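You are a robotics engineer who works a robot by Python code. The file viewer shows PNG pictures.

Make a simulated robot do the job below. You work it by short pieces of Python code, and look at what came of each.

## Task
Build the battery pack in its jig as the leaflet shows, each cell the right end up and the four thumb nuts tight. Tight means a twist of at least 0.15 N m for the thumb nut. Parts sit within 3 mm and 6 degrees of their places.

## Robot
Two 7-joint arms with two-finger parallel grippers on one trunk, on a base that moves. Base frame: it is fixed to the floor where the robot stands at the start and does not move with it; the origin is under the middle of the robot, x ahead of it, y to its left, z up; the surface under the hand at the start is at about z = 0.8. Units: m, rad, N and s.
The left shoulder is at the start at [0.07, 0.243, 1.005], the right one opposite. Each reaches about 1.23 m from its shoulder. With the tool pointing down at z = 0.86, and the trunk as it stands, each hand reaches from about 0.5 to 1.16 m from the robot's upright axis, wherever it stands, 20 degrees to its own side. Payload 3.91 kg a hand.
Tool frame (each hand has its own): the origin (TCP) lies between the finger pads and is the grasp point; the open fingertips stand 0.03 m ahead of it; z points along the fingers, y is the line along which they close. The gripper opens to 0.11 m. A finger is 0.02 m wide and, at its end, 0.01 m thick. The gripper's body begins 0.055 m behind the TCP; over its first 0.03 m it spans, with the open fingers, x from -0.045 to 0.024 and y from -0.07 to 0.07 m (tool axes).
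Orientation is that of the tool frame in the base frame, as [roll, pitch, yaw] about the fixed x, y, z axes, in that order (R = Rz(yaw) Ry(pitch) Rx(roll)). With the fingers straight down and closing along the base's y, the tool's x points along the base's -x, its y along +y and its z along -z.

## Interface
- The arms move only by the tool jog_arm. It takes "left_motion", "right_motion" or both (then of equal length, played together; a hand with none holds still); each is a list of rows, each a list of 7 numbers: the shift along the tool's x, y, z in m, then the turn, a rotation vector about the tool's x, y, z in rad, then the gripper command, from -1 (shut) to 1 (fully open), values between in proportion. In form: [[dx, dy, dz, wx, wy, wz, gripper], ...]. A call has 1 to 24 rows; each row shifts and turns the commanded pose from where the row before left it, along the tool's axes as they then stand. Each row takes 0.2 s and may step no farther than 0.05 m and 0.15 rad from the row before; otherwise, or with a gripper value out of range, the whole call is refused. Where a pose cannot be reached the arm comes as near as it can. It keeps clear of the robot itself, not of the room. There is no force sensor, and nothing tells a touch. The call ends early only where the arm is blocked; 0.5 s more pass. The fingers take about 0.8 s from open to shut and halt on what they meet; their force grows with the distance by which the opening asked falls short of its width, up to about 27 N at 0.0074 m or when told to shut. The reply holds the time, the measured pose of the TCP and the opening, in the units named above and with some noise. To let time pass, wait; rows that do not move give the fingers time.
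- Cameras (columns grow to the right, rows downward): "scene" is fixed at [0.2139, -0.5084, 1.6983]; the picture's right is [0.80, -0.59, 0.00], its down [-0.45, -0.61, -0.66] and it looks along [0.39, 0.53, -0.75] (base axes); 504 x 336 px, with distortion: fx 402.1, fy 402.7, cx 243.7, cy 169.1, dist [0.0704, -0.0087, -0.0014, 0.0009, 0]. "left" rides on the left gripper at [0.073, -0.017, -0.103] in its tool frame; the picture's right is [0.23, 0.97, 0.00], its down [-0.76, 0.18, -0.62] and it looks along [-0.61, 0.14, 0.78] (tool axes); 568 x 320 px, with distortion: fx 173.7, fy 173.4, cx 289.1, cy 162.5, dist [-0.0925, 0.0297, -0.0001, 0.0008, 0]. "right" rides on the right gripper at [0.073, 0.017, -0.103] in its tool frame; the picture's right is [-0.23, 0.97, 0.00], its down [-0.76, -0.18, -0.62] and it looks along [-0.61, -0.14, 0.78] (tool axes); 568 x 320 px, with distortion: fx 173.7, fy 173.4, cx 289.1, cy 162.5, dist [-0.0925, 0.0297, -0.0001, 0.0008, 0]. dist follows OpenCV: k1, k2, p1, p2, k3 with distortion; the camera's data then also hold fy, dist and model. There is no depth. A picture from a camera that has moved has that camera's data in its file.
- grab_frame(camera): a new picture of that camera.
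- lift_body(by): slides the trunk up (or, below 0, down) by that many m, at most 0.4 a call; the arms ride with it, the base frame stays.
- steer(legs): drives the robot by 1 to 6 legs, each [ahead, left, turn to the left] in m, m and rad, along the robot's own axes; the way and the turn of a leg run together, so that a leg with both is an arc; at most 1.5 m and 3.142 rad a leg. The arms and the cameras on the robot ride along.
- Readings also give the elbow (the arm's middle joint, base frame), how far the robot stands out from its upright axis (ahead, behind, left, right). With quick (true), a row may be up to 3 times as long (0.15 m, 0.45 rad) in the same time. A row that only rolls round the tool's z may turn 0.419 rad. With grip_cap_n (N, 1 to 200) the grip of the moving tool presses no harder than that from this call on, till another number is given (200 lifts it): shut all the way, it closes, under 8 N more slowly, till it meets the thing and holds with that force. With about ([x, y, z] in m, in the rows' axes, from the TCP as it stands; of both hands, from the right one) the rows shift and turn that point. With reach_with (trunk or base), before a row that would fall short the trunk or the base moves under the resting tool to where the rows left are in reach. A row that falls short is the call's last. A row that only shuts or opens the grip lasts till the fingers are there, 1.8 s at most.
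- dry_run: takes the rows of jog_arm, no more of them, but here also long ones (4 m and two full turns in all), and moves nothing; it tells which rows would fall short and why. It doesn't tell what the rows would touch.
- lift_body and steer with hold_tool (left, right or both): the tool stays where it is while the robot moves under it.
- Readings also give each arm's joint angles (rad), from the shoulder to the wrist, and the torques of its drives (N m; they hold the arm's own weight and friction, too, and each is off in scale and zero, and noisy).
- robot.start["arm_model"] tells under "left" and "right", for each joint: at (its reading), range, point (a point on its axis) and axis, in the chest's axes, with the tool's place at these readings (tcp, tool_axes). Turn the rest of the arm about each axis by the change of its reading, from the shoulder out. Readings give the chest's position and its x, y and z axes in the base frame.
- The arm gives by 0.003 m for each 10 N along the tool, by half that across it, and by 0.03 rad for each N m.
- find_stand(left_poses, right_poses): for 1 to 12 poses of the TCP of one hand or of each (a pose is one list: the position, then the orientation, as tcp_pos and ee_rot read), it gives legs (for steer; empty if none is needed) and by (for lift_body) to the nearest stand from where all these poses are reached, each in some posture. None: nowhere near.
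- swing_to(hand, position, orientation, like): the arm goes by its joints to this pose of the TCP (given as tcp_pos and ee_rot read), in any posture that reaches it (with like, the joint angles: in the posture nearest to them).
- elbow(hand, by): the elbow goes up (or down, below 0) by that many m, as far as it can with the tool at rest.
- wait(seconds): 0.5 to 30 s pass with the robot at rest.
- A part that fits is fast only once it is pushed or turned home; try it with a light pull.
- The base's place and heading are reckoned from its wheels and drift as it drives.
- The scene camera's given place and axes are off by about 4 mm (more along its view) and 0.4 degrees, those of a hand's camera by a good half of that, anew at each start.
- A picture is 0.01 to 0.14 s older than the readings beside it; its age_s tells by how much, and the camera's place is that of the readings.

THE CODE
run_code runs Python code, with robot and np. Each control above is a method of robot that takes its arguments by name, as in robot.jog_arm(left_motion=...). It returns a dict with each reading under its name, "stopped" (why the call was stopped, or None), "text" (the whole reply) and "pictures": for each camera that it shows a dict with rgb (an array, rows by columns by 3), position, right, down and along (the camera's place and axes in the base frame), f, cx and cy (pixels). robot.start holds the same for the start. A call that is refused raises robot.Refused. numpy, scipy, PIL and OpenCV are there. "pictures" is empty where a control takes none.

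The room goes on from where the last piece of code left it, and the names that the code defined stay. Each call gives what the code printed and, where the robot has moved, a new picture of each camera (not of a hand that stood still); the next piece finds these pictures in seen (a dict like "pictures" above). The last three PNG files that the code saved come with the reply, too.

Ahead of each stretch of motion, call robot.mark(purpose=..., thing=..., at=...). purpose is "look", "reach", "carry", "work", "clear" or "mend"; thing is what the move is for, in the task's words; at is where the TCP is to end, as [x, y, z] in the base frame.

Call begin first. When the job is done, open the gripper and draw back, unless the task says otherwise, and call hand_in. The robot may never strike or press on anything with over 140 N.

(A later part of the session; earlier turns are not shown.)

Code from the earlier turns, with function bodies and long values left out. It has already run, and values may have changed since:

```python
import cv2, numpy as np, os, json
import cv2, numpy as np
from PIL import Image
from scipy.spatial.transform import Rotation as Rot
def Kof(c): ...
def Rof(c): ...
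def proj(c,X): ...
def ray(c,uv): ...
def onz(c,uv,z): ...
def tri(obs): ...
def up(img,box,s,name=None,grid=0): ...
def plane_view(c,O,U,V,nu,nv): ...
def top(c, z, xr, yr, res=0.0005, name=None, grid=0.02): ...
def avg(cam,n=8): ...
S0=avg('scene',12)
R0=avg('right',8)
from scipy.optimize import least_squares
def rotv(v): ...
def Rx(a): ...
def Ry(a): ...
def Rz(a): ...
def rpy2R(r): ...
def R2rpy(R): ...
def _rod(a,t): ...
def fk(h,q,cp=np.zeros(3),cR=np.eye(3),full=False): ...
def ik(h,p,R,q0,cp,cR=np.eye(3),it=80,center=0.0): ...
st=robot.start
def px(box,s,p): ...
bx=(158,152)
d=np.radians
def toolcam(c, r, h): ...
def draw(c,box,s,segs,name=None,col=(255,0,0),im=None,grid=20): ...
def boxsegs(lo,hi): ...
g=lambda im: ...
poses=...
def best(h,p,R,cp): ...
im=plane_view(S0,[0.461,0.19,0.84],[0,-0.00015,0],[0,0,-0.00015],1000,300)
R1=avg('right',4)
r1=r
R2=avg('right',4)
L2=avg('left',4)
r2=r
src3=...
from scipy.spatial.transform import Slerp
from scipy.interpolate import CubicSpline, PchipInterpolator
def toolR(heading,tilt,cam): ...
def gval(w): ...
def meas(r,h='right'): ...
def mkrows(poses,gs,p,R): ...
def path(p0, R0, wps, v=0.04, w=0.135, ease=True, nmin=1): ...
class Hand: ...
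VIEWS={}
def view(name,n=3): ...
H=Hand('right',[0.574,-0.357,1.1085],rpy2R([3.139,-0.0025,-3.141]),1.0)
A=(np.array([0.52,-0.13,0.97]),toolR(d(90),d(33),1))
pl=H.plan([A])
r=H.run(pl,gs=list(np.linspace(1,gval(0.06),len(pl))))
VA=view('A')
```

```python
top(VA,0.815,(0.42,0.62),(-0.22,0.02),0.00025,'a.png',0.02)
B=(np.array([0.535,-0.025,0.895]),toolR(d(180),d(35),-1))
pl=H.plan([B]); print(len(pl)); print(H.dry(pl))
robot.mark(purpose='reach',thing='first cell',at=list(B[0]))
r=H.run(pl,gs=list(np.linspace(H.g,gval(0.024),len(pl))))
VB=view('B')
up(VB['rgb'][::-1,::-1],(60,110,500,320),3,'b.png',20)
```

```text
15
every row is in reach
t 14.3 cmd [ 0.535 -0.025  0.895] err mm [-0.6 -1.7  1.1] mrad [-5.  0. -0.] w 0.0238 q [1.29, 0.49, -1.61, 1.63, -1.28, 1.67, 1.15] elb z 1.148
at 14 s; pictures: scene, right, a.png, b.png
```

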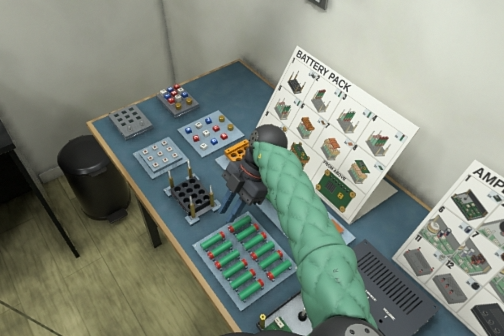

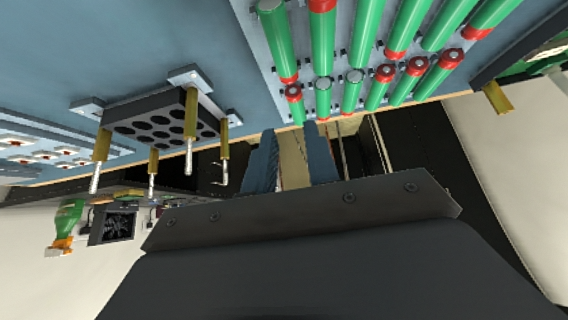

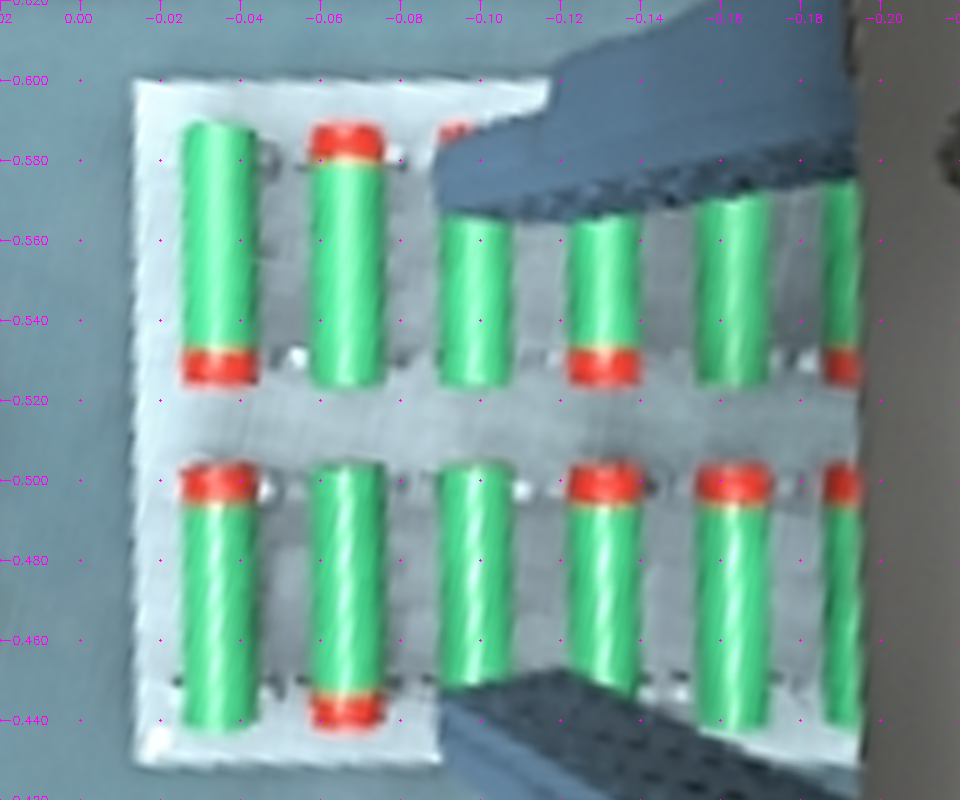

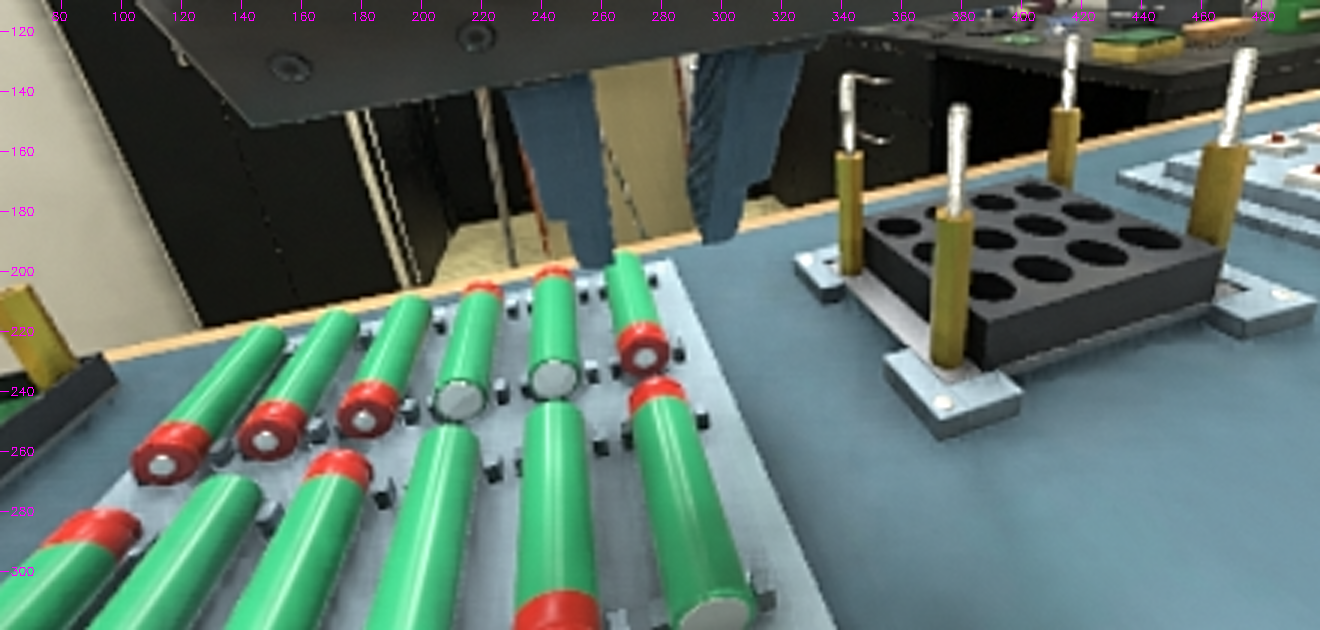

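```python
def upright(c,target,fov,n=1100,aspect=0.75,upv=(0,0,1),gamma=0.8):
    # virtual pinhole camera at the same place, aimed at target
    a=np.asarray(target,float)-c['position']; a/=np.linalg.norm(a)
    r=np.cross(a,upv); r/=np.linalg.norm(r); dn=np.cross(a,r); m=int(n*aspect)
    f=n/2/np.tan(np.radians(fov)/2)
    v={'position':c['position'],'right':r,'down':dn,'along':a,'f':f,'fy':f,'cx':(n-1)/2,'cy':(m-1)/2,'dist':np.zeros(5)}
    O=c['position']+a-r*v['cx']/f-dn*v['cy']/f
    v['rgb']=(255*(plane_view(c,O,r/f,dn/f,n,m)/255.)**gamma).astype(np.uint8); v['src']=c
    return v
def tosrc(v,uv):
    return proj(v['src'],v['position']+ray(v,uv)[0])
def save(v,name,grid=100):
    h,w=v['rgb'].shape[:2]; up(v['rgb'],(0,0,w,h),1,name,grid)
VB=view('B',8)
vb1=upright(VB,(0.51,-0.07,0.815),45); save(vb1,'a.png')
vb2=upright(VB,(0.50,0.11,0.85),48); save(vb2,'b.png')
va1=upright(VA,(0.50,0.07,0.83),32); save(va1,'c.png')
print(VB['position'],VA['position'])
```

```text
[ 0.653  -0.0433  0.9387] [ 0.5363 -0.1251  1.0956]
at 14 s; pictures: a.png, b.png, c.png
```

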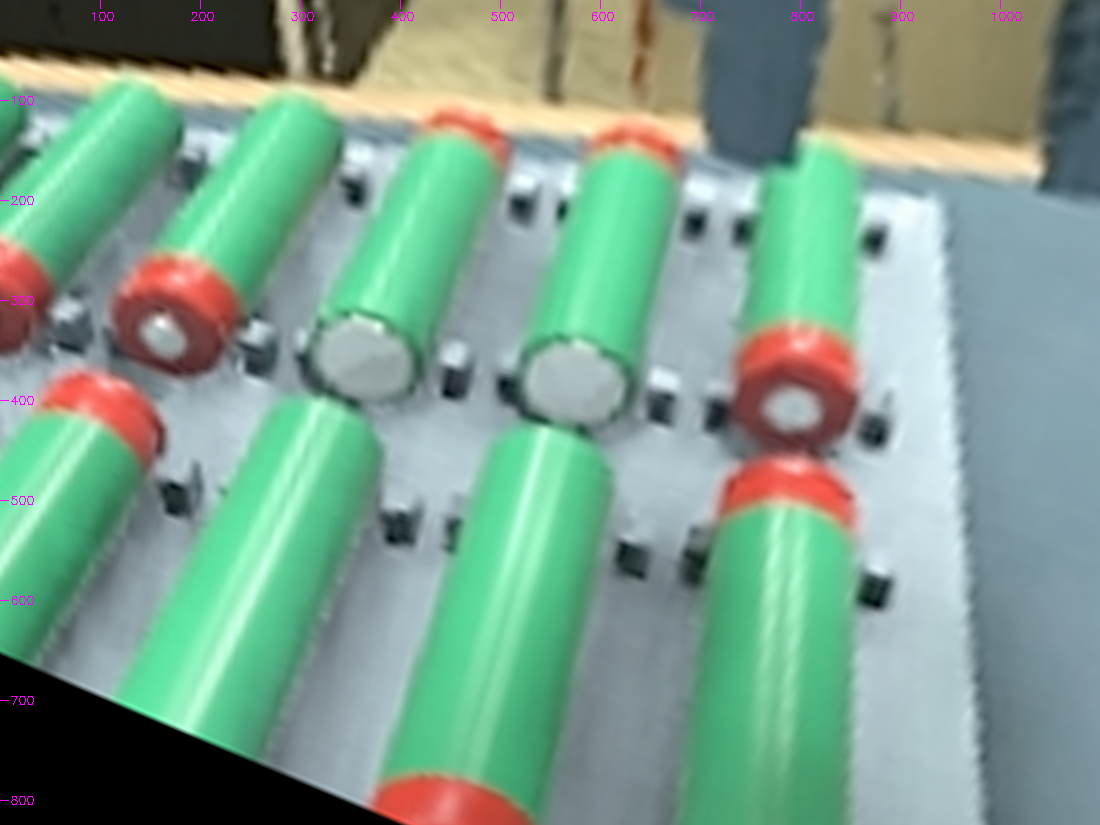

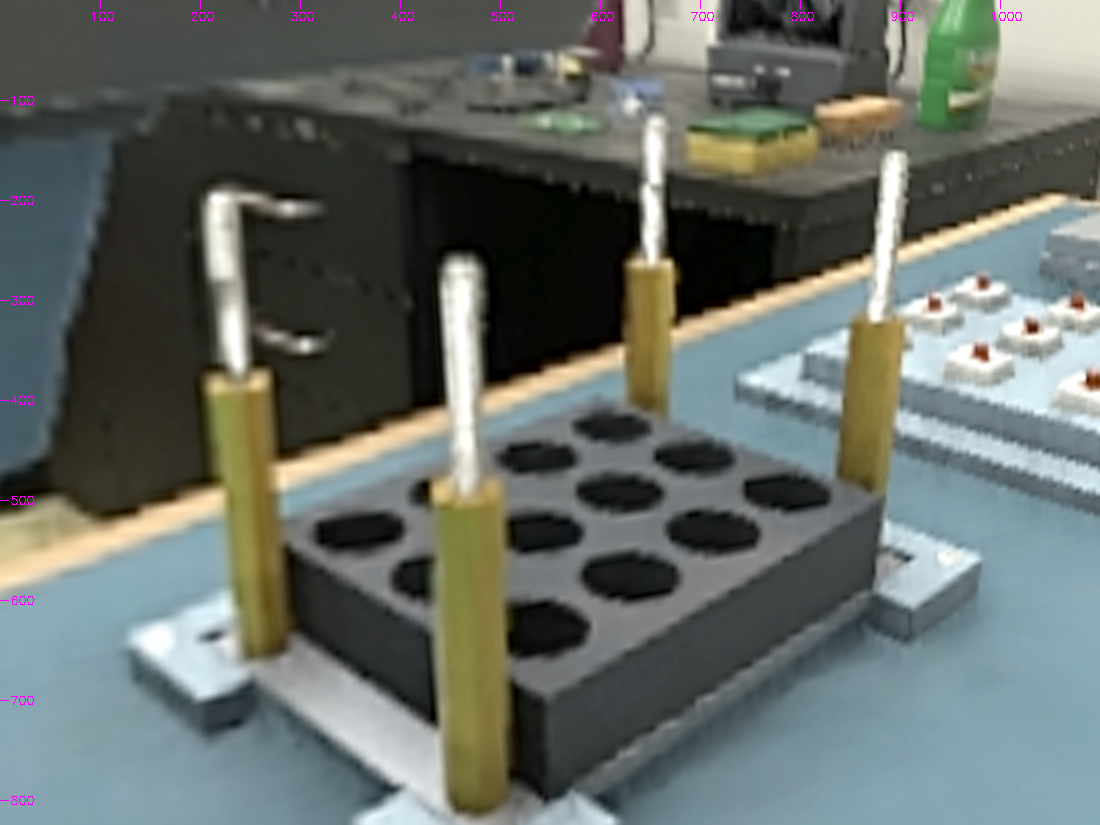

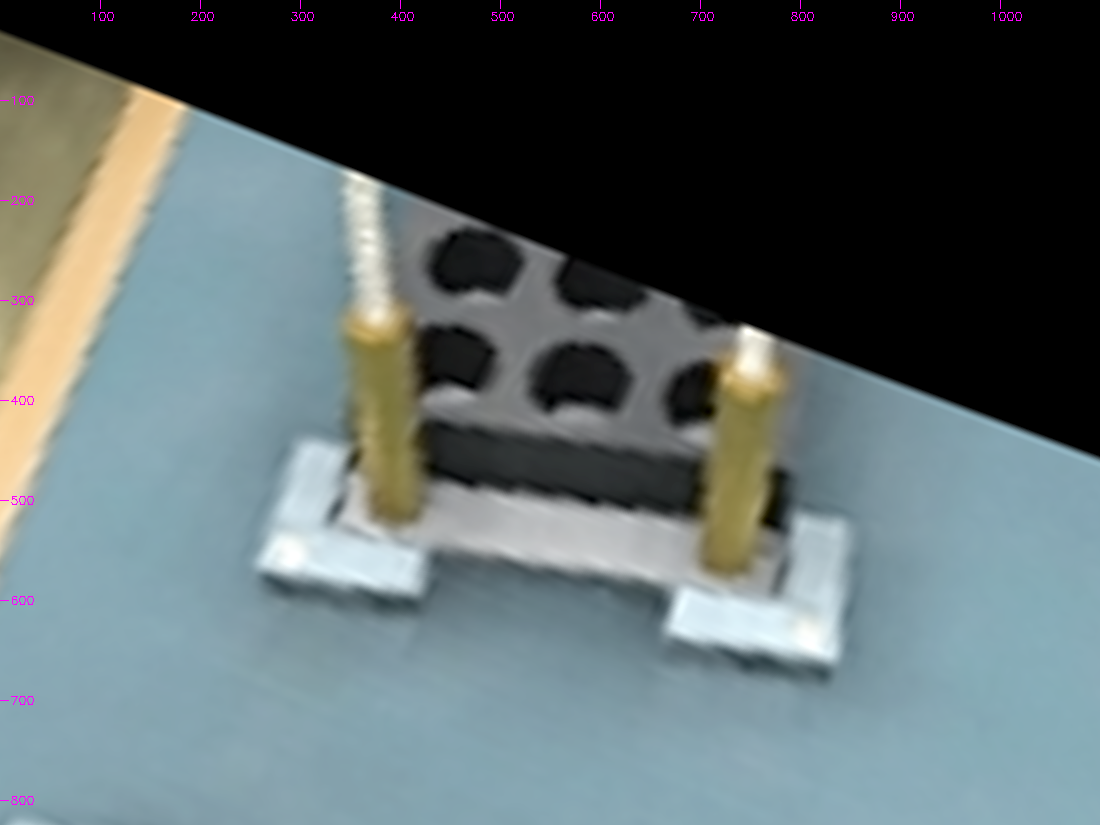

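```python
for nm,c,r in [('R0',R0,st),('R1',R1,r1),('R2',R2,r2),('A',VA,VA['r']),('B',VB,VB['r'])]:
    t=toolcam(c,r,'right'); print(nm,t['position'].round(4),t['right'].round(4),t['along'].round(4))
print(VB['position'],H.r['pictures']['right']['position'],seen['right']['position'])
print(open('now.json').read()[:1500]); print(os.listdir('pics'))
for nm,c,r in [('R0',R0,st),('R1',R1,r1),('R2',R2,r2),('A',VA,VA['r']),('B',VB,VB['r'])]:
    p,R=fk('right',r['right_joint angles'],np.array(r['chest position']),np.array(r['chest axes']).T); pm,Rm=meas(r)
    print(nm,((pm-p)*1e3).round(1),(Rot.from_matrix(Rm@R.T).as_rotvec()*1e3).round(1))
```

```text
R0 [ 0.0739  0.0173 -0.1049] [-2.266e-01  9.740e-01  1.000e-04] [-0.6082 -0.1414  0.7812]
R1 [ 0.0723  0.0172 -0.1019] [-0.2281  0.9736  0.0016] [-0.6077 -0.1437  0.7811]
R2 [ 0.0724  0.0156 -0.1041] [-0.2273  0.9739  0.0016] [-0.6079 -0.1432  0.7812]
A [ 0.0715  0.0171 -0.103 ] [-2.256e-01  9.742e-01  8.000e-04] [-0.6066 -0.1411  0.7824]
B [ 0.0728  0.0168 -0.1029] [-0.226   0.9741 -0.0017] [-0.6083 -0.1398  0.7813]
Traceback (most recent call last):
  File "code12", line 4, in <module>
    print(VB['position'],H.r['pictures']['right']['position'],seen['right']['position'])
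                         ~~~~~~~~~~~~~~~^^^^^^^^^
KeyError: 'right'
at 14 s; pictures: none, as the robot has not moved
```

```python
print(H.r['pictures'].keys(), VB['position'],seen['right']['position'])
print(open('now.json').read()[:1200]); print(os.listdir('pics')[:10])
for nm,c,r in [('R0',R0,st),('R1',R1,r1),('R2',R2,r2),('A',VA,VA['r']),('B',VB,VB['r'])]:
    p,R=fk('right',r['right_joint angles'],np.array(r['chest position']),np.array(r['chest axes']).T); pm,Rm=meas(r)
    print(nm,((pm-p)*1e3).round(1),(Rot.from_matrix(Rm@R.T).as_rotvec()*1e3).round(1))
for i in range(3):
    f=robot.grab_frame(camera='right')['pictures']['right']; print(f['position'],f['along'],f['age_s'])
import time
time.sleep(1.0)
f=robot.grab_frame(camera='right')['pictures']['right']; print(f['position'],f['along'],f['age_s'])
```

```text
dict_keys([]) [ 0.653  -0.0433  0.9387] [ 0.653  -0.0433  0.9387]
{"scene": "pics/071_scene", "right": "pics/071_right", "left": "pics/071_left"}
['001_scene.png', '065_left.png', '078_right.png', '053_scene.png', '032_left.json', '001_right.png', '028_right.json', '065_scene.json', '054_scene.json', '057_scene.png']
R0 [11.5 -2.4 -9.7] [ 2.3 12.8 -0.7]
R1 [11.6  0.2 -6.8] [ 3.2 11.   0.4]
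R2 [ 8.1 -0.3 -9. ] [ 3.9 10.9  0.5]
A [ 5.7  1.  -6.9] [ 0.3 11.2  0.3]
B [ 5.8  0.2 -6.2] [ 1.1 10.7 -0.3]
[ 0.653  -0.0433  0.9387] [-0.9464  0.1384 -0.2917] 0.045
[ 0.653  -0.0433  0.9387] [-0.9464  0.1384 -0.2917] 0.045
[ 0.653  -0.0433  0.9387] [-0.9464  0.1384 -0.2917] 0.045
[ 0.653  -0.0433  0.9387] [-0.9464  0.1384 -0.2917] 0.045
at 14 s; pictures: none, as the robot has not moved
```

```python
f=robot.grab_frame(camera='left')['pictures']['left']
print(L2['position'],L2['along'],L2['right']); print(f['position'],f['along'],f['right'])
import glob
last=None
for fn in sorted(glob.glob('pics/*_left.json')):
    j=open(fn).read()
    jj=json.loads(j); k=str({a:jj[a] for a in jj if a!='age_s'})
    if k!=last: print(fn,j[:200])
    last=k
for nm,rr in [('r2',r2),('A',VA['r']),('B',VB['r'])]: print(nm,rr['left_tcp_pos'],rr['left_ee_rot'],rr['left_joint angles'],rr['chest position'],rr['chest axes'])
```

```text
[0.6201 0.2102 1.5064] [ 0.6049  0.1434 -0.7833] [-0.227   0.9739  0.0029]
[0.6207 0.2131 1.506 ] [ 0.6046  0.1416 -0.7838] [-0.2266  0.974   0.0012]
pics/000_left.json {"position": [0.7601, 0.2095, 1.2265], "right": [-0.2268, 0.9739, 0.0012], "down": [0.7615, 0.1765, 0.6237], "along": [0.6072, 0.1423, -0.7816], "f": 173.7, "cx": 289.1, "cy": 162.5, "fy": 173.4, "dis
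pics/038_left.json {"position": [0.6184, 0.2093, 1.2281], "right": [-0.2262, 0.9741, 0.0026], "down": [0.7605, 0.1749, 0.6254], "along": [0.6088, 0.1433, -0.7803], "f": 173.7, "cx": 289.1, "cy": 162.5, "fy": 173.4, "dis
pics/047_left.json {"position": [0.6201, 0.2102, 1.5064], "right": [-0.227, 0.9739, 0.0029], "down": [0.7632, 0.1761, 0.6217], "along": [0.6049, 0.1434, -0.7833], "f": 173.7, "cx": 289.1, "cy": 162.5, "fy": 173.4, "dist
pics/065_left.json {"position": [0.6195, 0.2098, 1.5064], "right": [-0.2281, 0.9736, 0.0035], "down": [0.7624, 0.1764, 0.6226], "along": [0.6055, 0.1447, -0.7826], "f": 173.7, "cx": 289.1, "cy": 162.5, "fy": 173.4, "dis
pics/071_left.json {"position": [0.6207, 0.2131, 1.506], "right": [-0.2266, 0.974, 0.0012], "down": [0.7636, 0.177, 0.6209], "along": [0.6046, 0.1416, -0.7838], "f": 173.7, "cx": 289.1, "cy": 162.5, "fy": 173.4, "dist":
r2 [0.6933, 0.2263, 1.4028] [3.139, -0.003, -3.141] [1.763, 0.67, -1.246, 1.499, 1.695, -2.018, 0.881] [-0.1267, -0.0013, 1.2817] [[1.0, -0.0001, -0.0099], [0.0001, 1.0, 0.0012], [0.0099, -0.0012, 1.0]]
A [0.6933, 0.2258, 1.4039] [3.14, -0.003, -3.141] [1.763, 0.67, -1.244, 1.499, 1.696, -2.018, 0.883] [-0.1262, -0.0008, 1.2816] [[1.0, -0.0001, -0.0099], [0.0001, 1.0, 0.0005], [0.0099, -0.0005, 1.0]]
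B [0.6931, 0.2298, 1.4021] [3.14, -0.003, -3.141] [1.763, 0.672, -1.244, 1.504, 1.696, -2.018, 0.885] [-0.1247, 0.0008, 1.2822] [[0.9999, -0.0001, -0.0111], [0.0001, 1.0, -0.001], [0.0111, 0.001, 0.9999]]
at 14 s; pictures: none, as the robot has not moved
```

```python
src4 = r'''
MOUNT0_p=np.array([0.0728,0.0169,-0.1031])
_ra=np.array([-0.2268,0.9739,0.0006]); _al=np.array([-0.6078,-0.1419,0.7814])
MOUNT0_R=Rof({'right':_ra,'down':np.cross(_al,_ra),'along':_al})
def toolpose(c):
    # fuse the camera's own pose datum and the tcp reading -> tool pose
    Rc=Rof(c)@MOUNT0_R.T; pc=c['position']-Rc@MOUNT0_p
    if 'r' in c:
        pm,Rm=meas(c['r']); Rc=rotv(0.4*Rot.from_matrix(Rm@Rc.T).as_rotvec())@Rc; pc=0.5*(c['position']-Rc@MOUNT0_p+pm)
    return pc,Rc
def camat(c,p,R,m):
    o={k:c[k] for k in ('f','fy','cx','cy','dist','rgb')}
    Rc=R@rotv(m[3:6])@MOUNT0_R
    o['position']=p+R@(MOUNT0_p+m[:3]); o['right'],o['down'],o['along']=Rc.T
    return o
def pert(c,m):
    o=dict(c); Rc=rotv(m[3:6])@Rof(c); o['position']=c['position']+m[:3]; o['right'],o['down'],o['along']=Rc.T; return o
'''
open('lib4.py','w').write(src4); exec(src4)
R0['r']=st;R1['r']=r1;R2['r']=r2
# model parameters
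names=['jx','jy','jyaw','zp','zb','zr','zpl','px','py','cx','cy','cyaw','zc','cpy','cpx']
x0=np.array([0.499,0.11,0,0.828,0.866,0.902,0.812,0.030,0.054,0.513,-0.114,0,0.818,0.032,0.0425])
def model(x):
    m=dict(zip(names,x)); Rj=Rz(m['jyaw']); Rc=Rz(m['cyaw'])
    J=lambda a,b,z: np.array([m['jx'],m['jy'],0])+Rj@np.array([a,b,z])
    C=lambda a,b,z: np.array([m['cx'],m['cy'],0])+Rc@np.array([a,b,z])
    def pt(k):
        if k[0]=='p': return J((k[1]-1)*0.024,(2.5-k[2])*0.024,m['zp'])   # row 0 near.., col 1..4
        if k[0] in ('r','b','f'): return J(k[1]*m['px'],k[2]*m['py'],{'r':m['zr'],'b':m['zb'],'f':m['zpl']}[k[0]])
        if k[0]=='c': return C((2*k[1]-1)*m['cpx']+k[3]*0.0325,(2.5-k[2])*m['cpy'],m['zc']) # row, idx 0..5, end
    return pt
obs=[]
for k,p in [(('p',0,1),(272,520)),(('p',1,1),(377,463)),(('p',2,1),(480,407)),(('p',0,2),(335,597)),(('p',1,2),(443,538)),(('p',2,2),(546,482)),(('p',0,3),(400,680)),(('p',2,3),(612,558)),(('p',1,4),(572,700)),(('p',2,4),(680,640)),
   (('r',-1,1),(152,265)),(('r',1,1),(422,120)),(('r',-1,-1),(452,622)),(('r',1,-1),(736,470)),(('b',-1,-1),(478,738)),(('b',1,-1),(745,583))]:
    obs.append(('S',k,np.array(px(bx,14,p))))
for k,p in [(('p',0,1),(613,427)),(('p',1,1),(694,457)),(('p',2,1),(787,492)),(('p',0,2),(536,458)),(('p',1,2),(620,492)),(('p',2,2),(714,531)),(('p',2,3),(630,576)),(('p',0,4),(358,531)),(('p',1,3),(536,532)),
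   (('r',-1,1),(656,118)),(('r',1,1),(895,154)),(('r',-1,-1),(220,192)),(('r',1,-1),(462,262)),(('b',-1,-1),(237,378)),(('b',1,-1),(467,490)),(('b',1,1),(879,319)),(('b',-1,1),(652,262)),(('f',1,-1),(478,800)),(('f',-1,-1),(263,648))]:
    obs.append(('B',k,tosrc(vb2,p)))
for k,p in [(('c',0,0,1),(795,404)),(('c',0,1,1),(576,382)),(('c',0,2,1),(366,358)),(('c',0,3,1),(167,332))]:
    obs.append(('B',k,tosrc(vb1,p)))
for k,p in [(('p',0,3),(476,266)),(('p',1,4),(582,383)),(('b',-1,-1),(379,320)),(('b',1,-1),(752,372)),(('f',-1,-1),(397,505)),(('f',1,-1),(727,557))]:
    obs.append(('A',k,tosrc(va1,p)))
for i,Y in enumerate([220,347,476,604,733]):
    for row,end,Xp in [(0,1,465),(1,-1,386)]:
        if not(row==1 and 0): obs.append(('A',('c',row,i,end),proj(VA,np.array([0.62-Xp*0.00025,0.02-Y*0.00025,0.815]))))
for k,p in [(('c',1,0,1),(220,124)),(('c',1,1,1),(347,124)),(('c',0,0,-1),(218,730)),(('c',0,1,-1),(347,728)),(('c',0,4,-1),(733,728))]:
    obs.append(('A',k,proj(VA,np.array([0.62-p[1]*0.00025,0.02-p[0]*0.00025,0.815]))))
for k,p in [(('c',1,5,-1),(808,706)),(('c',1,3,-1),(648,507)),(('c',1,0,-1),(418,238))]:
    obs.append(('S',k,np.array(px((188,206),10,p))))
def cams(y):
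    m=y[:6]; out={'S':pert(S0,y[6:12])}
    for i,(n,c) in enumerate([('A',VA),('B',VB)]):
        p,R=toolpose(c); e=y[12+6*i:18+6*i]; out[n]=camat(c,p+e[:3],rotv(e[3:])@R,m)
    return out
sig=np.r_[[.0025]*3,[.004]*3,[.007]*3,[.007]*3,([.0004]*3+[.0006]*3)*2]
def res(z):
    pt=model(z[:len(x0)]); y=z[len(x0):]; cs=cams(y)
    return np.r_[np.concatenate([(proj(cs[n],pt(k))-uv)/0.35 for n,k,uv in obs]),y/sig]
s=least_squares(res,np.r_[x0,np.zeros(24)],x_scale=1e-3,loss='soft_l1')
cov=np.linalg.inv(s.jac.T@s.jac); sd=np.sqrt(np.diag(cov))
for n,v,e in zip(names,s.x,sd): print(n,round(v,4),round(e,4))
print((s.x[len(x0):]*1e3).round(1).reshape(-1,6)); print((sd[len(x0):len(x0)+6]*1e3).round(1))
rr=res(s.x)[:2*len(obs)].reshape(-1,2)*0.35; print(np.sqrt((rr**2).mean()),[(o[0],o[1],e.round(1)) for o,e in zip(obs,rr) if np.abs(e).max()>0.7])
fit0=s.x.copy()
```

```text
jx 0.504 0.0013
jy 0.1144 0.0015
jyaw 0.0008 0.0045
zp 0.829 0.0019
zb 0.8627 0.0019
zr 0.8956 0.0018
zpl 0.809 0.002
px 0.0297 0.0002
py 0.0545 0.0003
cx 0.5135 0.0013
cy -0.1147 0.0012
cyaw -0.001 0.0034
zc 0.8164 0.0019
cpy 0.0319 0.0001
cpx 0.0425 0.0002
[[-0.6 -0.2  0.  -0.8  1.8 -0. ]
 [ 3.2  0.5 -0.6 -2.7  2.1 -6.1]
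 [ 0.  -0.   0.   0.  -0.   0.1]
 [-0.   0.  -0.  -0.1  0.  -0. ]]
[0.7 1.4 2.1 2.3 2.4 3. ]
0.19464307662402106 [('S', ('r', -1, 1), array([-0.1, -0.7]))]
at 14 s; pictures: none, as the robot has not moved
```

```python
g=lambda im:(255*(im/255.)**0.6).astype(np.uint8)
a=g(up(VB['rgb'],(235,110,345,200),10,None,10)); Image.fromarray(a).save('a.png')
a=g(up(VA['rgb'],(205,105,385,205),7,None,10)); Image.fromarray(a).save('b.png')
a=np.hstack([g(up(R2['rgb'],(180,105,245,185),10,None,10)),g(up(R2['rgb'],(345,100,410,180),10,None,10))]); Image.fromarray(a).save('c.png')
```

```text
at 14 s; pictures: a.png, b.png, c.png
```

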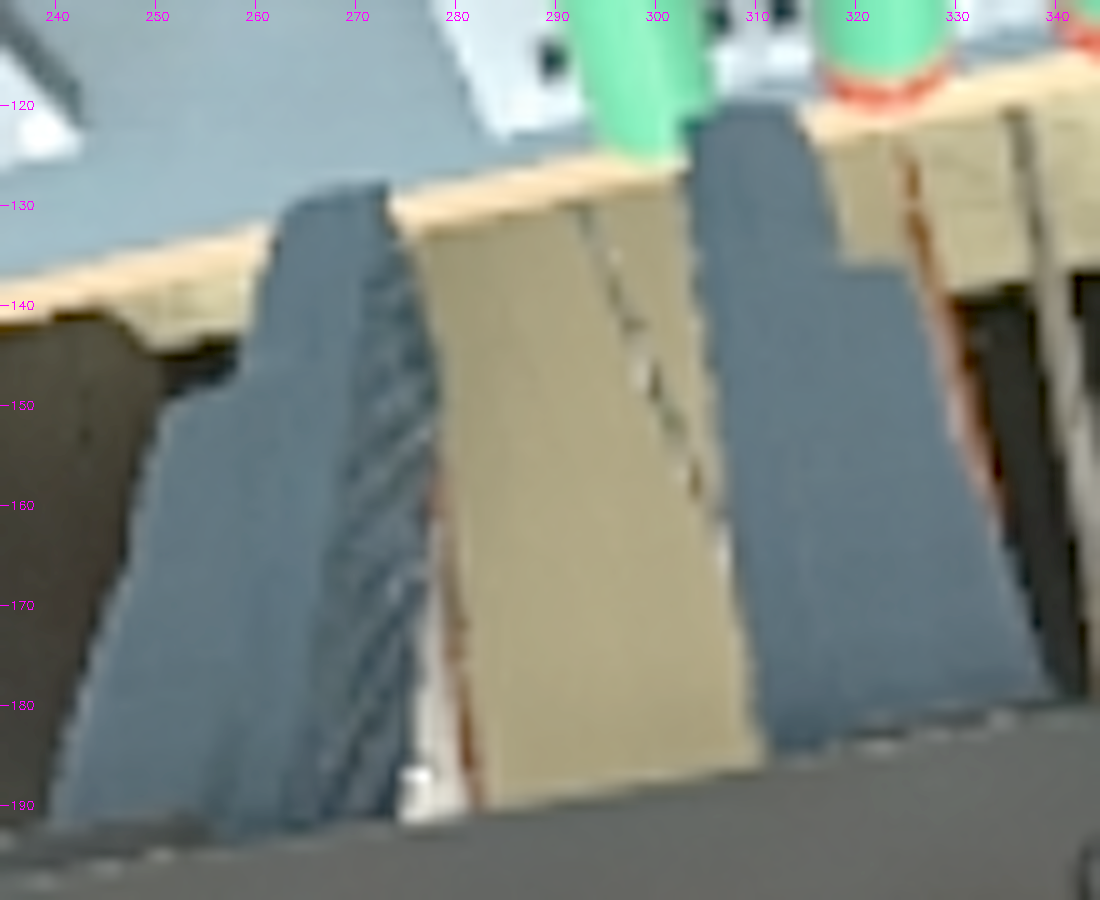

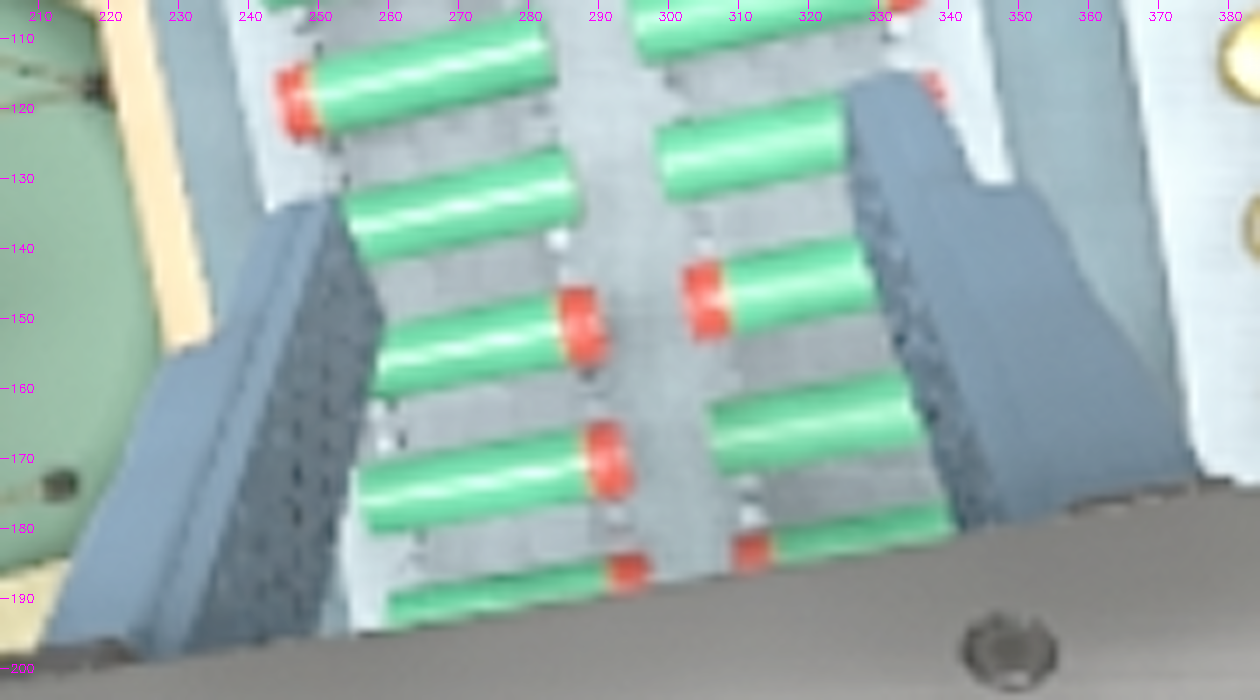

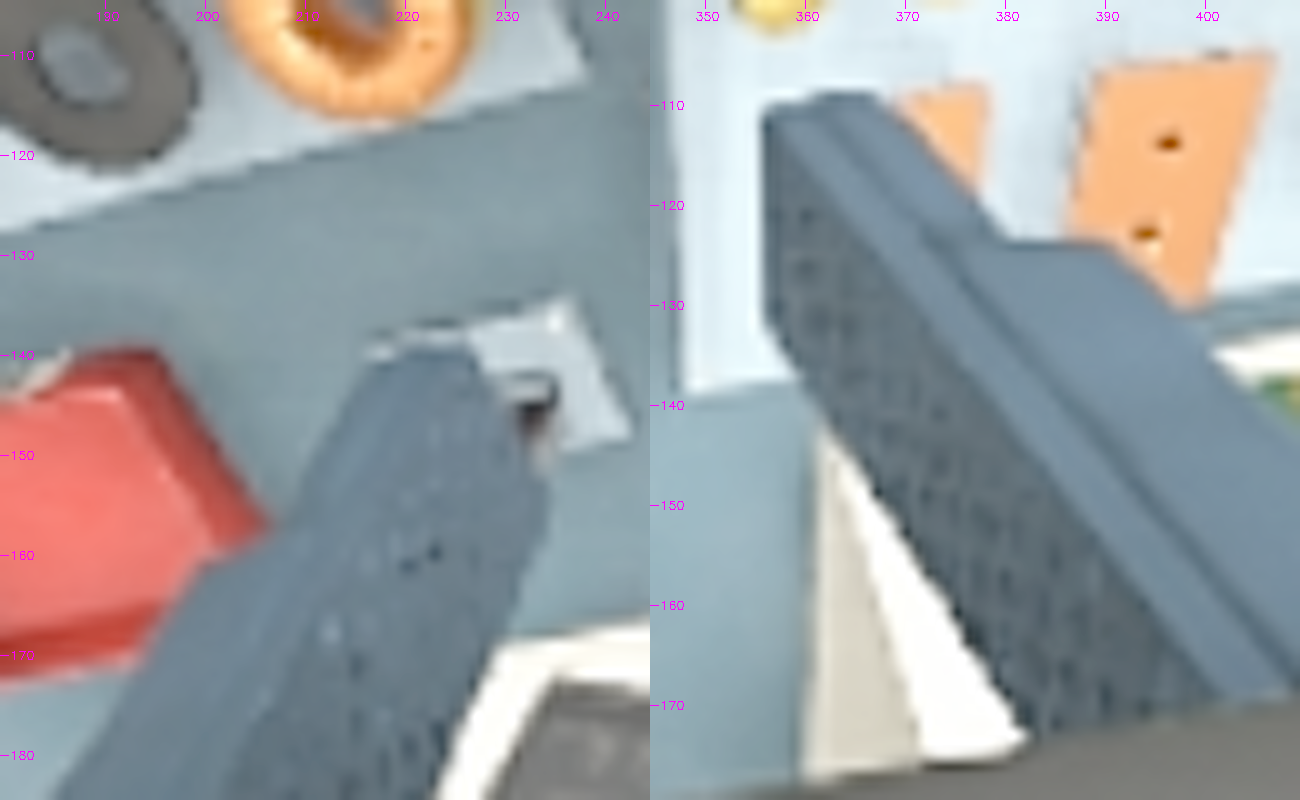

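```python
fo=[] # (opening, side, xsign, uv)
for w,sd_,xs,uv in [(0.0238,-1,1,px((235,110),10,(386,183))),(0.0238,1,1,px((235,110),10,(683,118))),(0.0238,-1,-1,px((235,110),10,(443,375))),
                    (0.06,-1,1,px((205,105),7,(337,194))),(0.06,-1,-1,px((205,105),7,(386,320))),(0.06,1,1,px((205,105),7,(841,88))),
                    (0.11,1,1,px((345,100),10,(762-650,108))),(0.11,1,-1,px((345,100),10,(766-650,325))),(0.11,-1,1,px((180,105),10,(466,340))),(0.11,-1,-1,px((180,105),10,(550,495)))]:
    fo.append((w,sd_,xs,np.array(uv)))
def resf(z):
    m=z[len(x0):len(x0)+6]; c=camat(VA,np.zeros(3),np.eye(3),m); dl,hw,zt=z[-3:]
    return np.r_[np.concatenate([(proj(c,[xs*hw,s_*(w/2+dl),zt])-uv)/0.4 for w,s_,xs,uv in fo]),dl/0.001,(hw-0.01)/0.0005,(zt-0.03)/0.0007]
s=least_squares(lambda z:np.r_[res(z[:-3]),resf(z)],np.r_[fit0,0,0.01,0.03],x_scale=1e-3,loss='soft_l1')
cov=np.linalg.inv(s.jac.T@s.jac); sd=np.sqrt(np.diag(cov))
for n,v,e in zip(names,s.x,sd): print(n,round(v,4),round(e,4))
print((s.x[len(x0):-3]*1e3).round(1).reshape(-1,6),s.x[-3:]); print((sd[len(x0):len(x0)+6]*1e3).round(1)); print((resf(s.x)*0.4).round(1))
fit1=s.x.copy(); M=fit1[len(x0):len(x0)+6]
ct=camat(VB,np.zeros(3),np.eye(3),M)
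def onx(c,uv,x):
    dd=ray(c,uv)[0]; return c['position']+dd*(x-c['position'][0])/dd[0]
print('+y finger w=.0238',[(onx(ct,px((235,110),10,p),0.01)*1e3-[0,11.9,0]).round(1) for p in [(683,118),(797,103),(840,262),(910,265),(960,440),(1060,700),(762,760)]])
print('+y finger w=.06',[(onx(ct,px((205,105),7,p),0.01)*1e3-[0,30,0]).round(1) for p in [(841,88),(915,70),(975,182),(1022,186),(1100,310),(1205,475),(985,525)]])
cs=cams(fit1[len(x0):-3]); cB=cs['B']
# pegs
pt=model(fit1[:len(x0)]); zc=fit1[names.index('zc')]
for p0,p1 in [((862,447),(887,418)),((862,609),(890,577)),((617,576),(645,545))]:
    f0=onz(cB,tosrc(vb1,p0),zc-0.009); print('peg',f0.round(4),((onx(cB,tosrc(vb1,p1),f0[0])-f0)*1e3).round(1))
print(pt(('c',0,0,1)),pt(('c',1,0,-1)),pt(('c',1,1,-1)))
```

```text
jx 0.5031 0.0006
jy 0.1152 0.0007
jyaw 0.0015 0.0041
zp 0.8279 0.0007
zb 0.8616 0.0007
zr 0.8944 0.0007
zpl 0.8079 0.0008
px 0.0297 0.0002
py 0.0545 0.0003
cx 0.5128 0.0005
cy -0.114 0.0004
cyaw -0.0005 0.0031
zc 0.8152 0.0007
cpy 0.0319 0.0001
cpx 0.0425 0.0002
[[-0.6 -1.   1.4 -0.9  2.1 -0.6]
 [ 2.9  1.1 -1.4 -2.8  2.4 -5.6]
 [ 0.  -0.   0.   0.  -0.   0.1]
 [-0.   0.  -0.  -0.1  0.  -0. ]] [0.00080319 0.00966179 0.0298959 ]
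[0.5 0.4 0.8 2.1 2.1 2.6]
[-0.3 -0.  -0.1  0.2  0.  -0.4 -0.1  0.   0.2  0.1  0.1 -0.1  0.2  0.4
 -0.2 -0.3 -0.1 -0.4  0.4  1.3  0.3 -0.3 -0.1]
+y finger w=.0238 [array([10. ,  1. , 29.4]), array([10. , 10.1, 27.9]), array([10. , 10.1,  2.3]), array([10. , 14.6,  0.1]), array([ 10. ,  14.2, -20. ]), array([ 10. ,  14.9, -41.8]), array([ 10. ,   0.3, -42.5])]
+y finger w=.06 [array([10. ,  0.6, 28.9]), array([10. ,  9.3, 29.7]), array([10. ,  9.4,  2.7]), array([10. , 13.2,  0.3]), array([ 10. ,  13.7, -20.8]), array([ 10. ,  14.3, -41.1]), array([ 10. ,  -1. , -42.3])]
peg [ 0.4996 -0.0236  0.8062] [0.  2.7 6.1]
peg [ 0.5316 -0.0234  0.8062] [0.  2.5 6.6]
peg [ 0.5317 -0.0556  0.8062] [0.  3.5 6.6]
[ 0.50286621 -0.03416318  0.81518816] [ 0.52277584 -0.03417236  0.81518816] [ 0.52276112 -0.06608734  0.81518816]
at 14 s; pictures: none, as the robot has not moved
```

```python
src5 = r'''
from scipy.ndimage import map_coordinates, gaussian_filter1d
def lum(c): return c['rgb'].astype(np.float32).mean(2)
def edges(img,uv,nrm,rng_=2.0,sign=1):
    # subpixel edge along nrm; sign=+1: img rises along nrm
    t=np.arange(-rng_-1,rng_+1.01,0.1)
    P=uv[:,None,:]+t[None,:,None]*nrm[:,None,:]
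    v=map_coordinates(img,[P[...,1],P[...,0]],order=3,mode='nearest')
    gr=gaussian_filter1d(v,4,axis=1,order=1,mode='nearest')*10
    gr=gr*sign if sign else np.abs(gr)
    gi=gr[:,10:-10]; k=gi.argmax(1); ok=(k>0)&(k<gi.shape[1]-1)
    ok&=(uv[:,0]>3)&(uv[:,0]<img.shape[1]-4)&(uv[:,1]>3)&(uv[:,1]<img.shape[0]-4)
    k=k+10; i=np.arange(len(k)); a,b,c_=gr[i,k-1],gr[i,k],gr[i,k+1]
    off=t[k]+0.1*np.clip(0.5*(a-c_)/(a-2*b+c_-1e-9),-1,1)
    return uv+off[:,None]*nrm,b,ok,v
def imnormal(c,X,T,N):
    u=proj(c,X); t=proj(c,X+1e-4*T)-u; n=np.stack([-t[:,1],t[:,0]],1); n/=np.linalg.norm(n,axis=1,keepdims=True)+1e-12
    s=np.sign(((proj(c,X+1e-4*N)-u)*n).sum(1)); return u,n*s[:,None]
def circ(ctr,r,n=24,ax=(0,0,1)):
    ax=np.asarray(ax,float); e1=np.cross(ax,[0,1,0]) if abs(ax[1])<0.9 else np.cross(ax,[1,0,0]); e1/=np.linalg.norm(e1); e2=np.cross(ax,e1)
    a=np.arange(n)*2*np.pi/n; N=np.outer(np.cos(a),e1)+np.outer(np.sin(a),e2)
    return ctr+r*N,np.cross(ax,N),N
def ring(ctr,r,ax=(0,0,1)):
    X=circ(np.asarray(ctr,float),r,32,ax)[0]; return np.vstack([X,X[:1]])
def silh(cpos,P,ax,r,side):
    # silhouette points of a cylinder through points P with axis ax
    v=cpos-P; v=v-np.outer(v@ax,ax); D=np.linalg.norm(v,axis=1,keepdims=True); v/=D; w=np.cross(ax,v)
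    N=(r/D)*v+side*np.sqrt(1-(r/D)**2)*w
    return P+r*N,N
'''
open('lib5.py','w').write(src5); exec(src5)
img=lum(cB)
for k in [('p',2,1),('p',2,2),('p',2,3),('p',1,2),('p',1,1),('p',0,4)]:
    X,T,N=circ(pt(k),0.0095,36); u,n=imnormal(cB,X,T,N); e,st_,ok,_=edges(img,u,n,1.5,1)
    def f(z): X,T,N=circ(pt(k)+[z[0],z[1],0],z[2],36); return ((proj(cB,X)-e)*n).sum(1)[ok]
    q=least_squares(f,[0,0,0.0095],x_scale=1e-3,loss='soft_l1',f_scale=0.3); print(k,(q.x*1e3).round(2),np.std(q.fun).round(2))
rgb=cB['rgb']; grn=rgb[...,1]-0.5*(rgb[...,0]+rgb[...,2])
for row,i in [(1,0),(1,1),(1,2),(0,0),(0,1),(0,2)]:
    c0=pt(('c',row,i,0)); P=c0+np.outer(np.linspace(-0.02,0.02,15),[1,0,0]); E=[]
    for sd_ in (1,-1):
        X,N=silh(cB['position'],P,np.array([1.,0,0]),0.009,sd_); u,n=imnormal(cB,X,np.array([1.,0,0]),N); e,st_,ok,_=edges(grn,u,n,2,-1); E.append((sd_,e,n,ok))
    def f(z): return np.concatenate([((proj(cB,silh(cB['position'],P+[0,z[0],0]+np.outer(np.linspace(-1,1,15),[0,z[2],0]),np.array([1.,0,0]),z[1],sd_)[0])-e)*n).sum(1)[ok] for sd_,e,n,ok in E])
    q=least_squares(f,[0,0.009,0],x_scale=1e-3,loss='soft_l1',f_scale=0.3); print(row,i,(q.x*1e3).round(2),np.std(q.fun).round(2))
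SB=pert(avg('scene',8),fit1[len(x0)+6:len(x0)+12]); pB,RB=toolpose(VB)
segs=[np.array(s_)@RB.T+pB for s_ in boxsegs((-.045,-.07,-.085),(.024,.07,-.055))]
im=draw(SB,(205,115,300,235),9,[],None); im=g(im); im2=draw(SB,(205,115,300,235),9,segs+[VB['position']],None,im=im.copy())
Image.fromarray(np.hstack([im,im2])).save('a.png')
```

```text
('p', 2, 1) [-0.3  -0.21  8.87] 0.24
('p', 2, 2) [-0.42 -0.21  9.05] 0.16
('p', 2, 3) [-0.29  0.13  8.87] 0.16
('p', 1, 2) [-0.05 -0.18  9.01] 0.17
('p', 1, 1) [-0.17  0.14  8.86] 0.32
('p', 0, 4) [0.38 0.46 8.62] 0.26
1 0 [-0.48  8.69 -0.04] 0.07
1 1 [-0.34  8.79  0.1 ] 0.37
1 2 [-0.44  8.6  -0.04] 0.11
0 0 [-0.43  8.57 -0.05] 0.38
0 1 [-0.46  8.52 -0.1 ] 0.14
0 2 [-0.57  8.3  -0.05] 0.06
at 14 s; pictures: a.png
```

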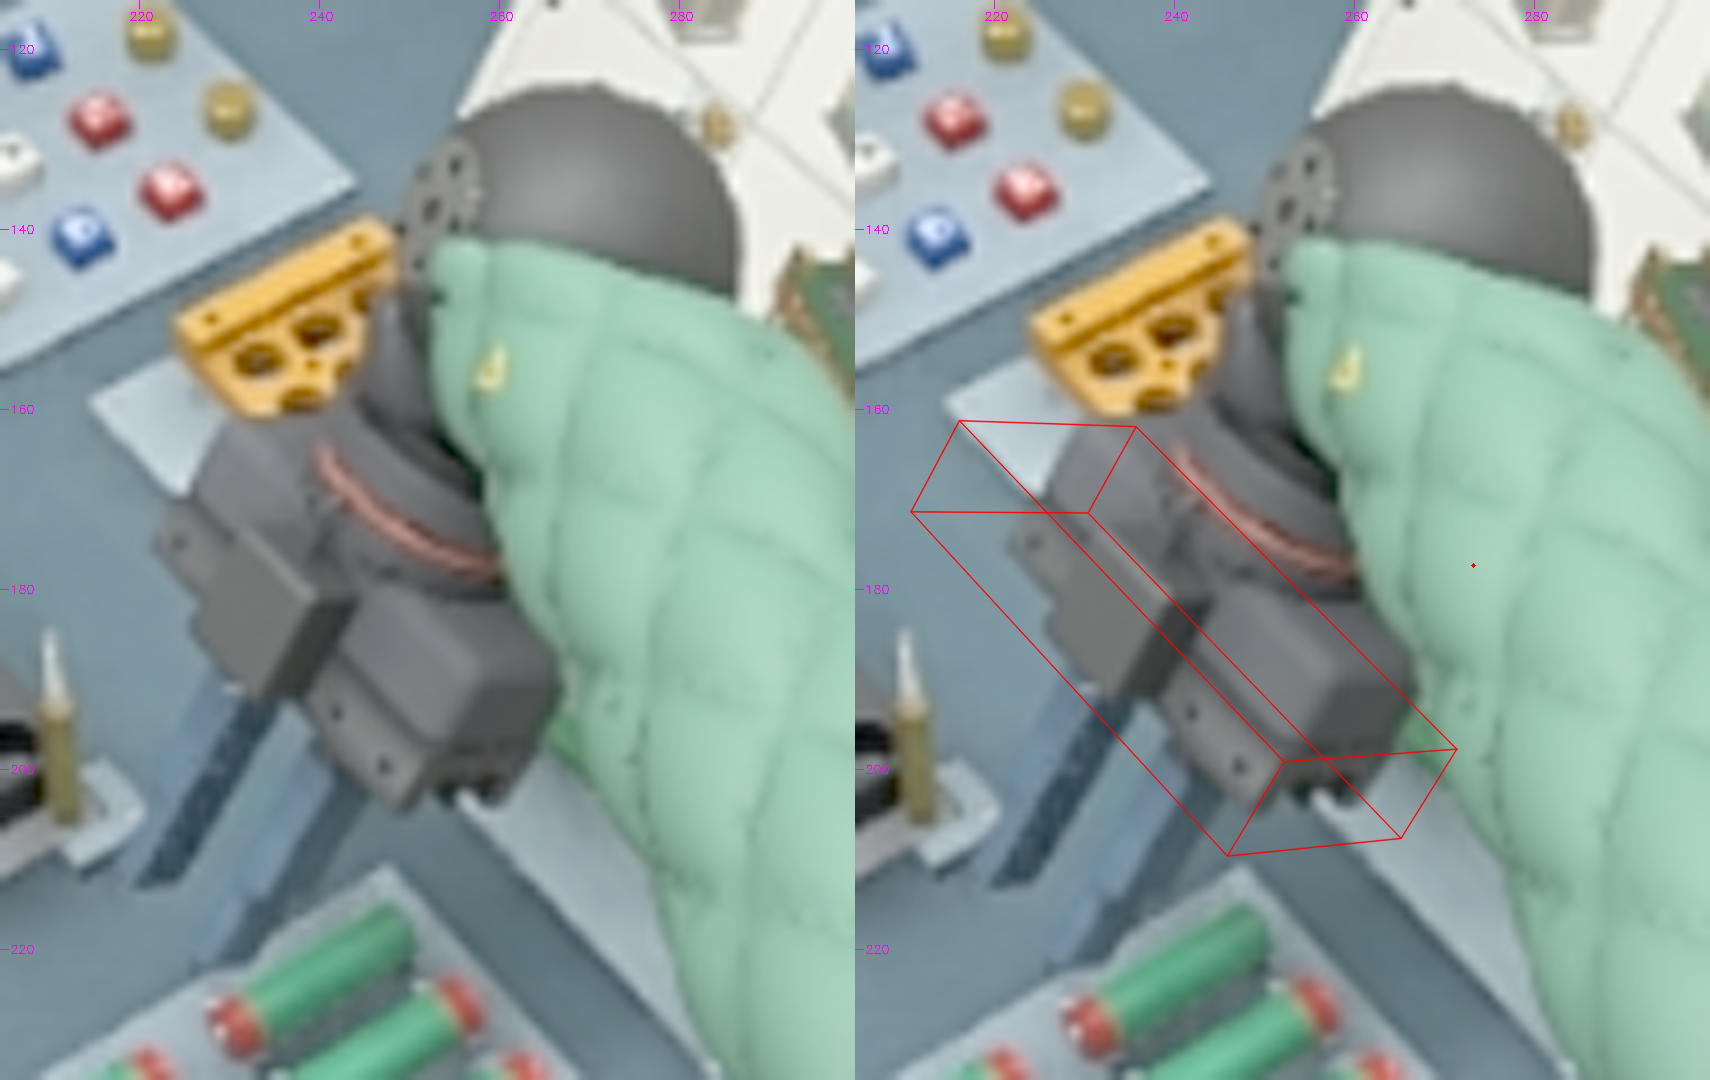

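```python
src6 = r'''
def hand_boxes(w):
    B=[]
    for s in (1,-1):
        def yb(a,b): return (min(s*a,s*b),max(s*a,s*b))
        y=yb(w/2,w/2+0.0102); B.append(((-.01,y[0],0.0),(.01,y[1],0.03)))
        y=yb(w/2,w/2+0.0148); B.append(((-.01,y[0],-.045),(.01,y[1],0.002)))
        y=yb(w/2-0.001,w/2+0.018); B.append(((-.014,y[0],-.056),(.014,y[1],-0.041)))
    B.append(((-.025,-.066,-.13),(.025,.066,-.055)))
    B.append(((-.046,-.027,-.10),(.0,.027,-.055)))
    B.append(((.052,-0.004,-.128),(.100,.040,-.088)))
    return [(np.array(a),np.array(b)) for a,b in B]
def box_dist(P,lo,hi):
    q=np.maximum(lo-P,P-hi); return np.linalg.norm(np.maximum(q,0),axis=1)+np.minimum(q.max(1),0)
def cyl_pts(x,y,z0,z1,r,n=48):
    a=np.arange(n)*2*np.pi/n; zs=np.linspace(z0,z1,max(2,int((z1-z0)/0.001)+1))
    side=np.array([[x+r*np.cos(t),y+r*np.sin(t),z] for z in zs for t in a])
    cap=np.array([[x+k*r*np.cos(t),y+k*r*np.sin(t),z1] for k in (0.2,0.4,0.6,0.8) for t in a])
    return np.vstack([side,cap])
def clearance(p,R,w,P):
    Q=(P-p)@R
    return min(box_dist(Q,lo,hi).min() for lo,hi in hand_boxes(w))
def grasp_geom(t,a2,b2):
    # cell top point and direction (top->bottom) in the tool frame; t = pick tilt
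    u=np.array([-np.cos(t),0,np.sin(t)]); upv=np.array([-np.sin(t),0,-np.cos(t)])
    return np.array([0.01,0,0.03])-a2*u-b2*upv,u
'''
open('lib6.py','w').write(src6); exec(src6)
ZPL=0.8079; ZP=0.8279; ZR=0.8950; ZB=0.8616
posts=np.vstack([np.vstack([cyl_pts(a*0.03,b*0.0543,ZB,ZR,0.0021,12),cyl_pts(a*0.03,b*0.0543,0.84,ZB,0.0046,16)]) for a in (1,-1) for b in (1,-1)])
cxy=lambda r,c:np.array([(r-1)*0.024,(2.5-c)*0.024])
for t,a2,b2 in [(45,0.0135,-0.0045)]:
    ctop,u=grasp_geom(d(t),a2,b2); print(t,ctop,u)
    done=[]
    for c in (1,2,3,4):
        for r_ in (0,1,2):
            xy=cxy(r_,c); P=np.vstack([posts]+[cyl_pts(*q,0.835,ZPL+0.065,0.0092,36) for q in done if np.linalg.norm(q-xy)<0.06])
            line=''
            for s_ in (0.006,0.010,0.019):
                out=[]
                for hd in range(60,171,3):
                    R=toolR(d(hd),d(90-t),1); p=np.r_[xy,ZP-s_+0.065]-R@ctop
                    out.append((min(clearance(p,R,0.0215,P),clearance(p,R,0.017,P)),hd))
                b=max(out); okk=[h for v,h in out if v>0.0012]
                line+='  s%d: best %.1f@%d ok %s'%(s_*1e3,b[0]*1e3,b[1],(okk[0],okk[-1],len(okk)) if okk else None)
            print(c,r_,line); done.append(xy)
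```

```text
45 [0.01636396 0.         0.01727208] [-0.70710678  0.          0.70710678]
1 0   s6: best 9.0@144 ok (60, 168, 35)  s10: best 9.0@144 ok (60, 168, 20)  s19: best 7.1@141 ok (66, 165, 10)
1 1   s6: best 5.1@144 ok (129, 156, 10)  s10: best 5.1@144 ok (129, 156, 10)  s19: best 3.3@147 ok (129, 156, 7)
1 2   s6: best 2.4@132 ok (129, 138, 4)  s10: best 2.4@132 ok (129, 138, 4)  s19: best 1.4@129 ok (129, 129, 1)
2 0   s6: best 11.6@87 ok (60, 141, 28)  s10: best 9.4@84 ok (60, 141, 28)  s19: best 4.7@84 ok (81, 87, 3)
2 1   s6: best 3.3@135 ok (129, 141, 5)  s10: best 3.3@135 ok (129, 141, 5)  s19: best 2.3@132 ok (129, 141, 4)
2 2   s6: best 3.3@135 ok (129, 141, 5)  s10: best 3.3@135 ok (129, 141, 5)  s19: best 3.3@135 ok (129, 141, 5)
3 0   s6: best 5.7@81 ok (75, 141, 11)  s10: best 5.7@81 ok (75, 141, 11)  s19: best 5.7@81 ok (75, 141, 8)
3 1   s6: best 2.6@135 ok (129, 141, 5)  s10: best 1.5@129 ok (129, 129, 1)  s19: best 1.4@129 ok (129, 129, 1)
3 2   s6: best 1.5@141 ok (141, 141, 1)  s10: best 1.5@141 ok (141, 141, 1)  s19: best 1.4@141 ok (141, 141, 1)
4 0   s6: best 5.7@72 ok (60, 87, 10)  s10: best 4.4@72 ok (63, 81, 7)  s19: best 3.9@72 ok (66, 78, 5)
4 1   s6: best 1.5@141 ok (141, 141, 1)  s10: best 1.5@141 ok (141, 141, 1)  s19: best 1.4@141 ok (141, 141, 1)
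4 2   s6: best 0.5@126 ok None  s10: best -0.1@123 ok None  s19: best -1.0@120 ok None
at 14 s; pictures: none, as the robot has not moved
```

```python
cA=cs['A']; cS=cs['S']
cR2=camat(R2,*toolpose(R2),M); cR0=camat(R0,*toolpose(R0),M)
ims=[top(c,0.825,(0.63,0.79),(-0.24,0.09),0.00033,None,0.02) for c in (cA,cS,cR2)]
Image.fromarray(np.vstack(ims)).save('a.png')
```

```text
at 14 s; pictures: a.png
```

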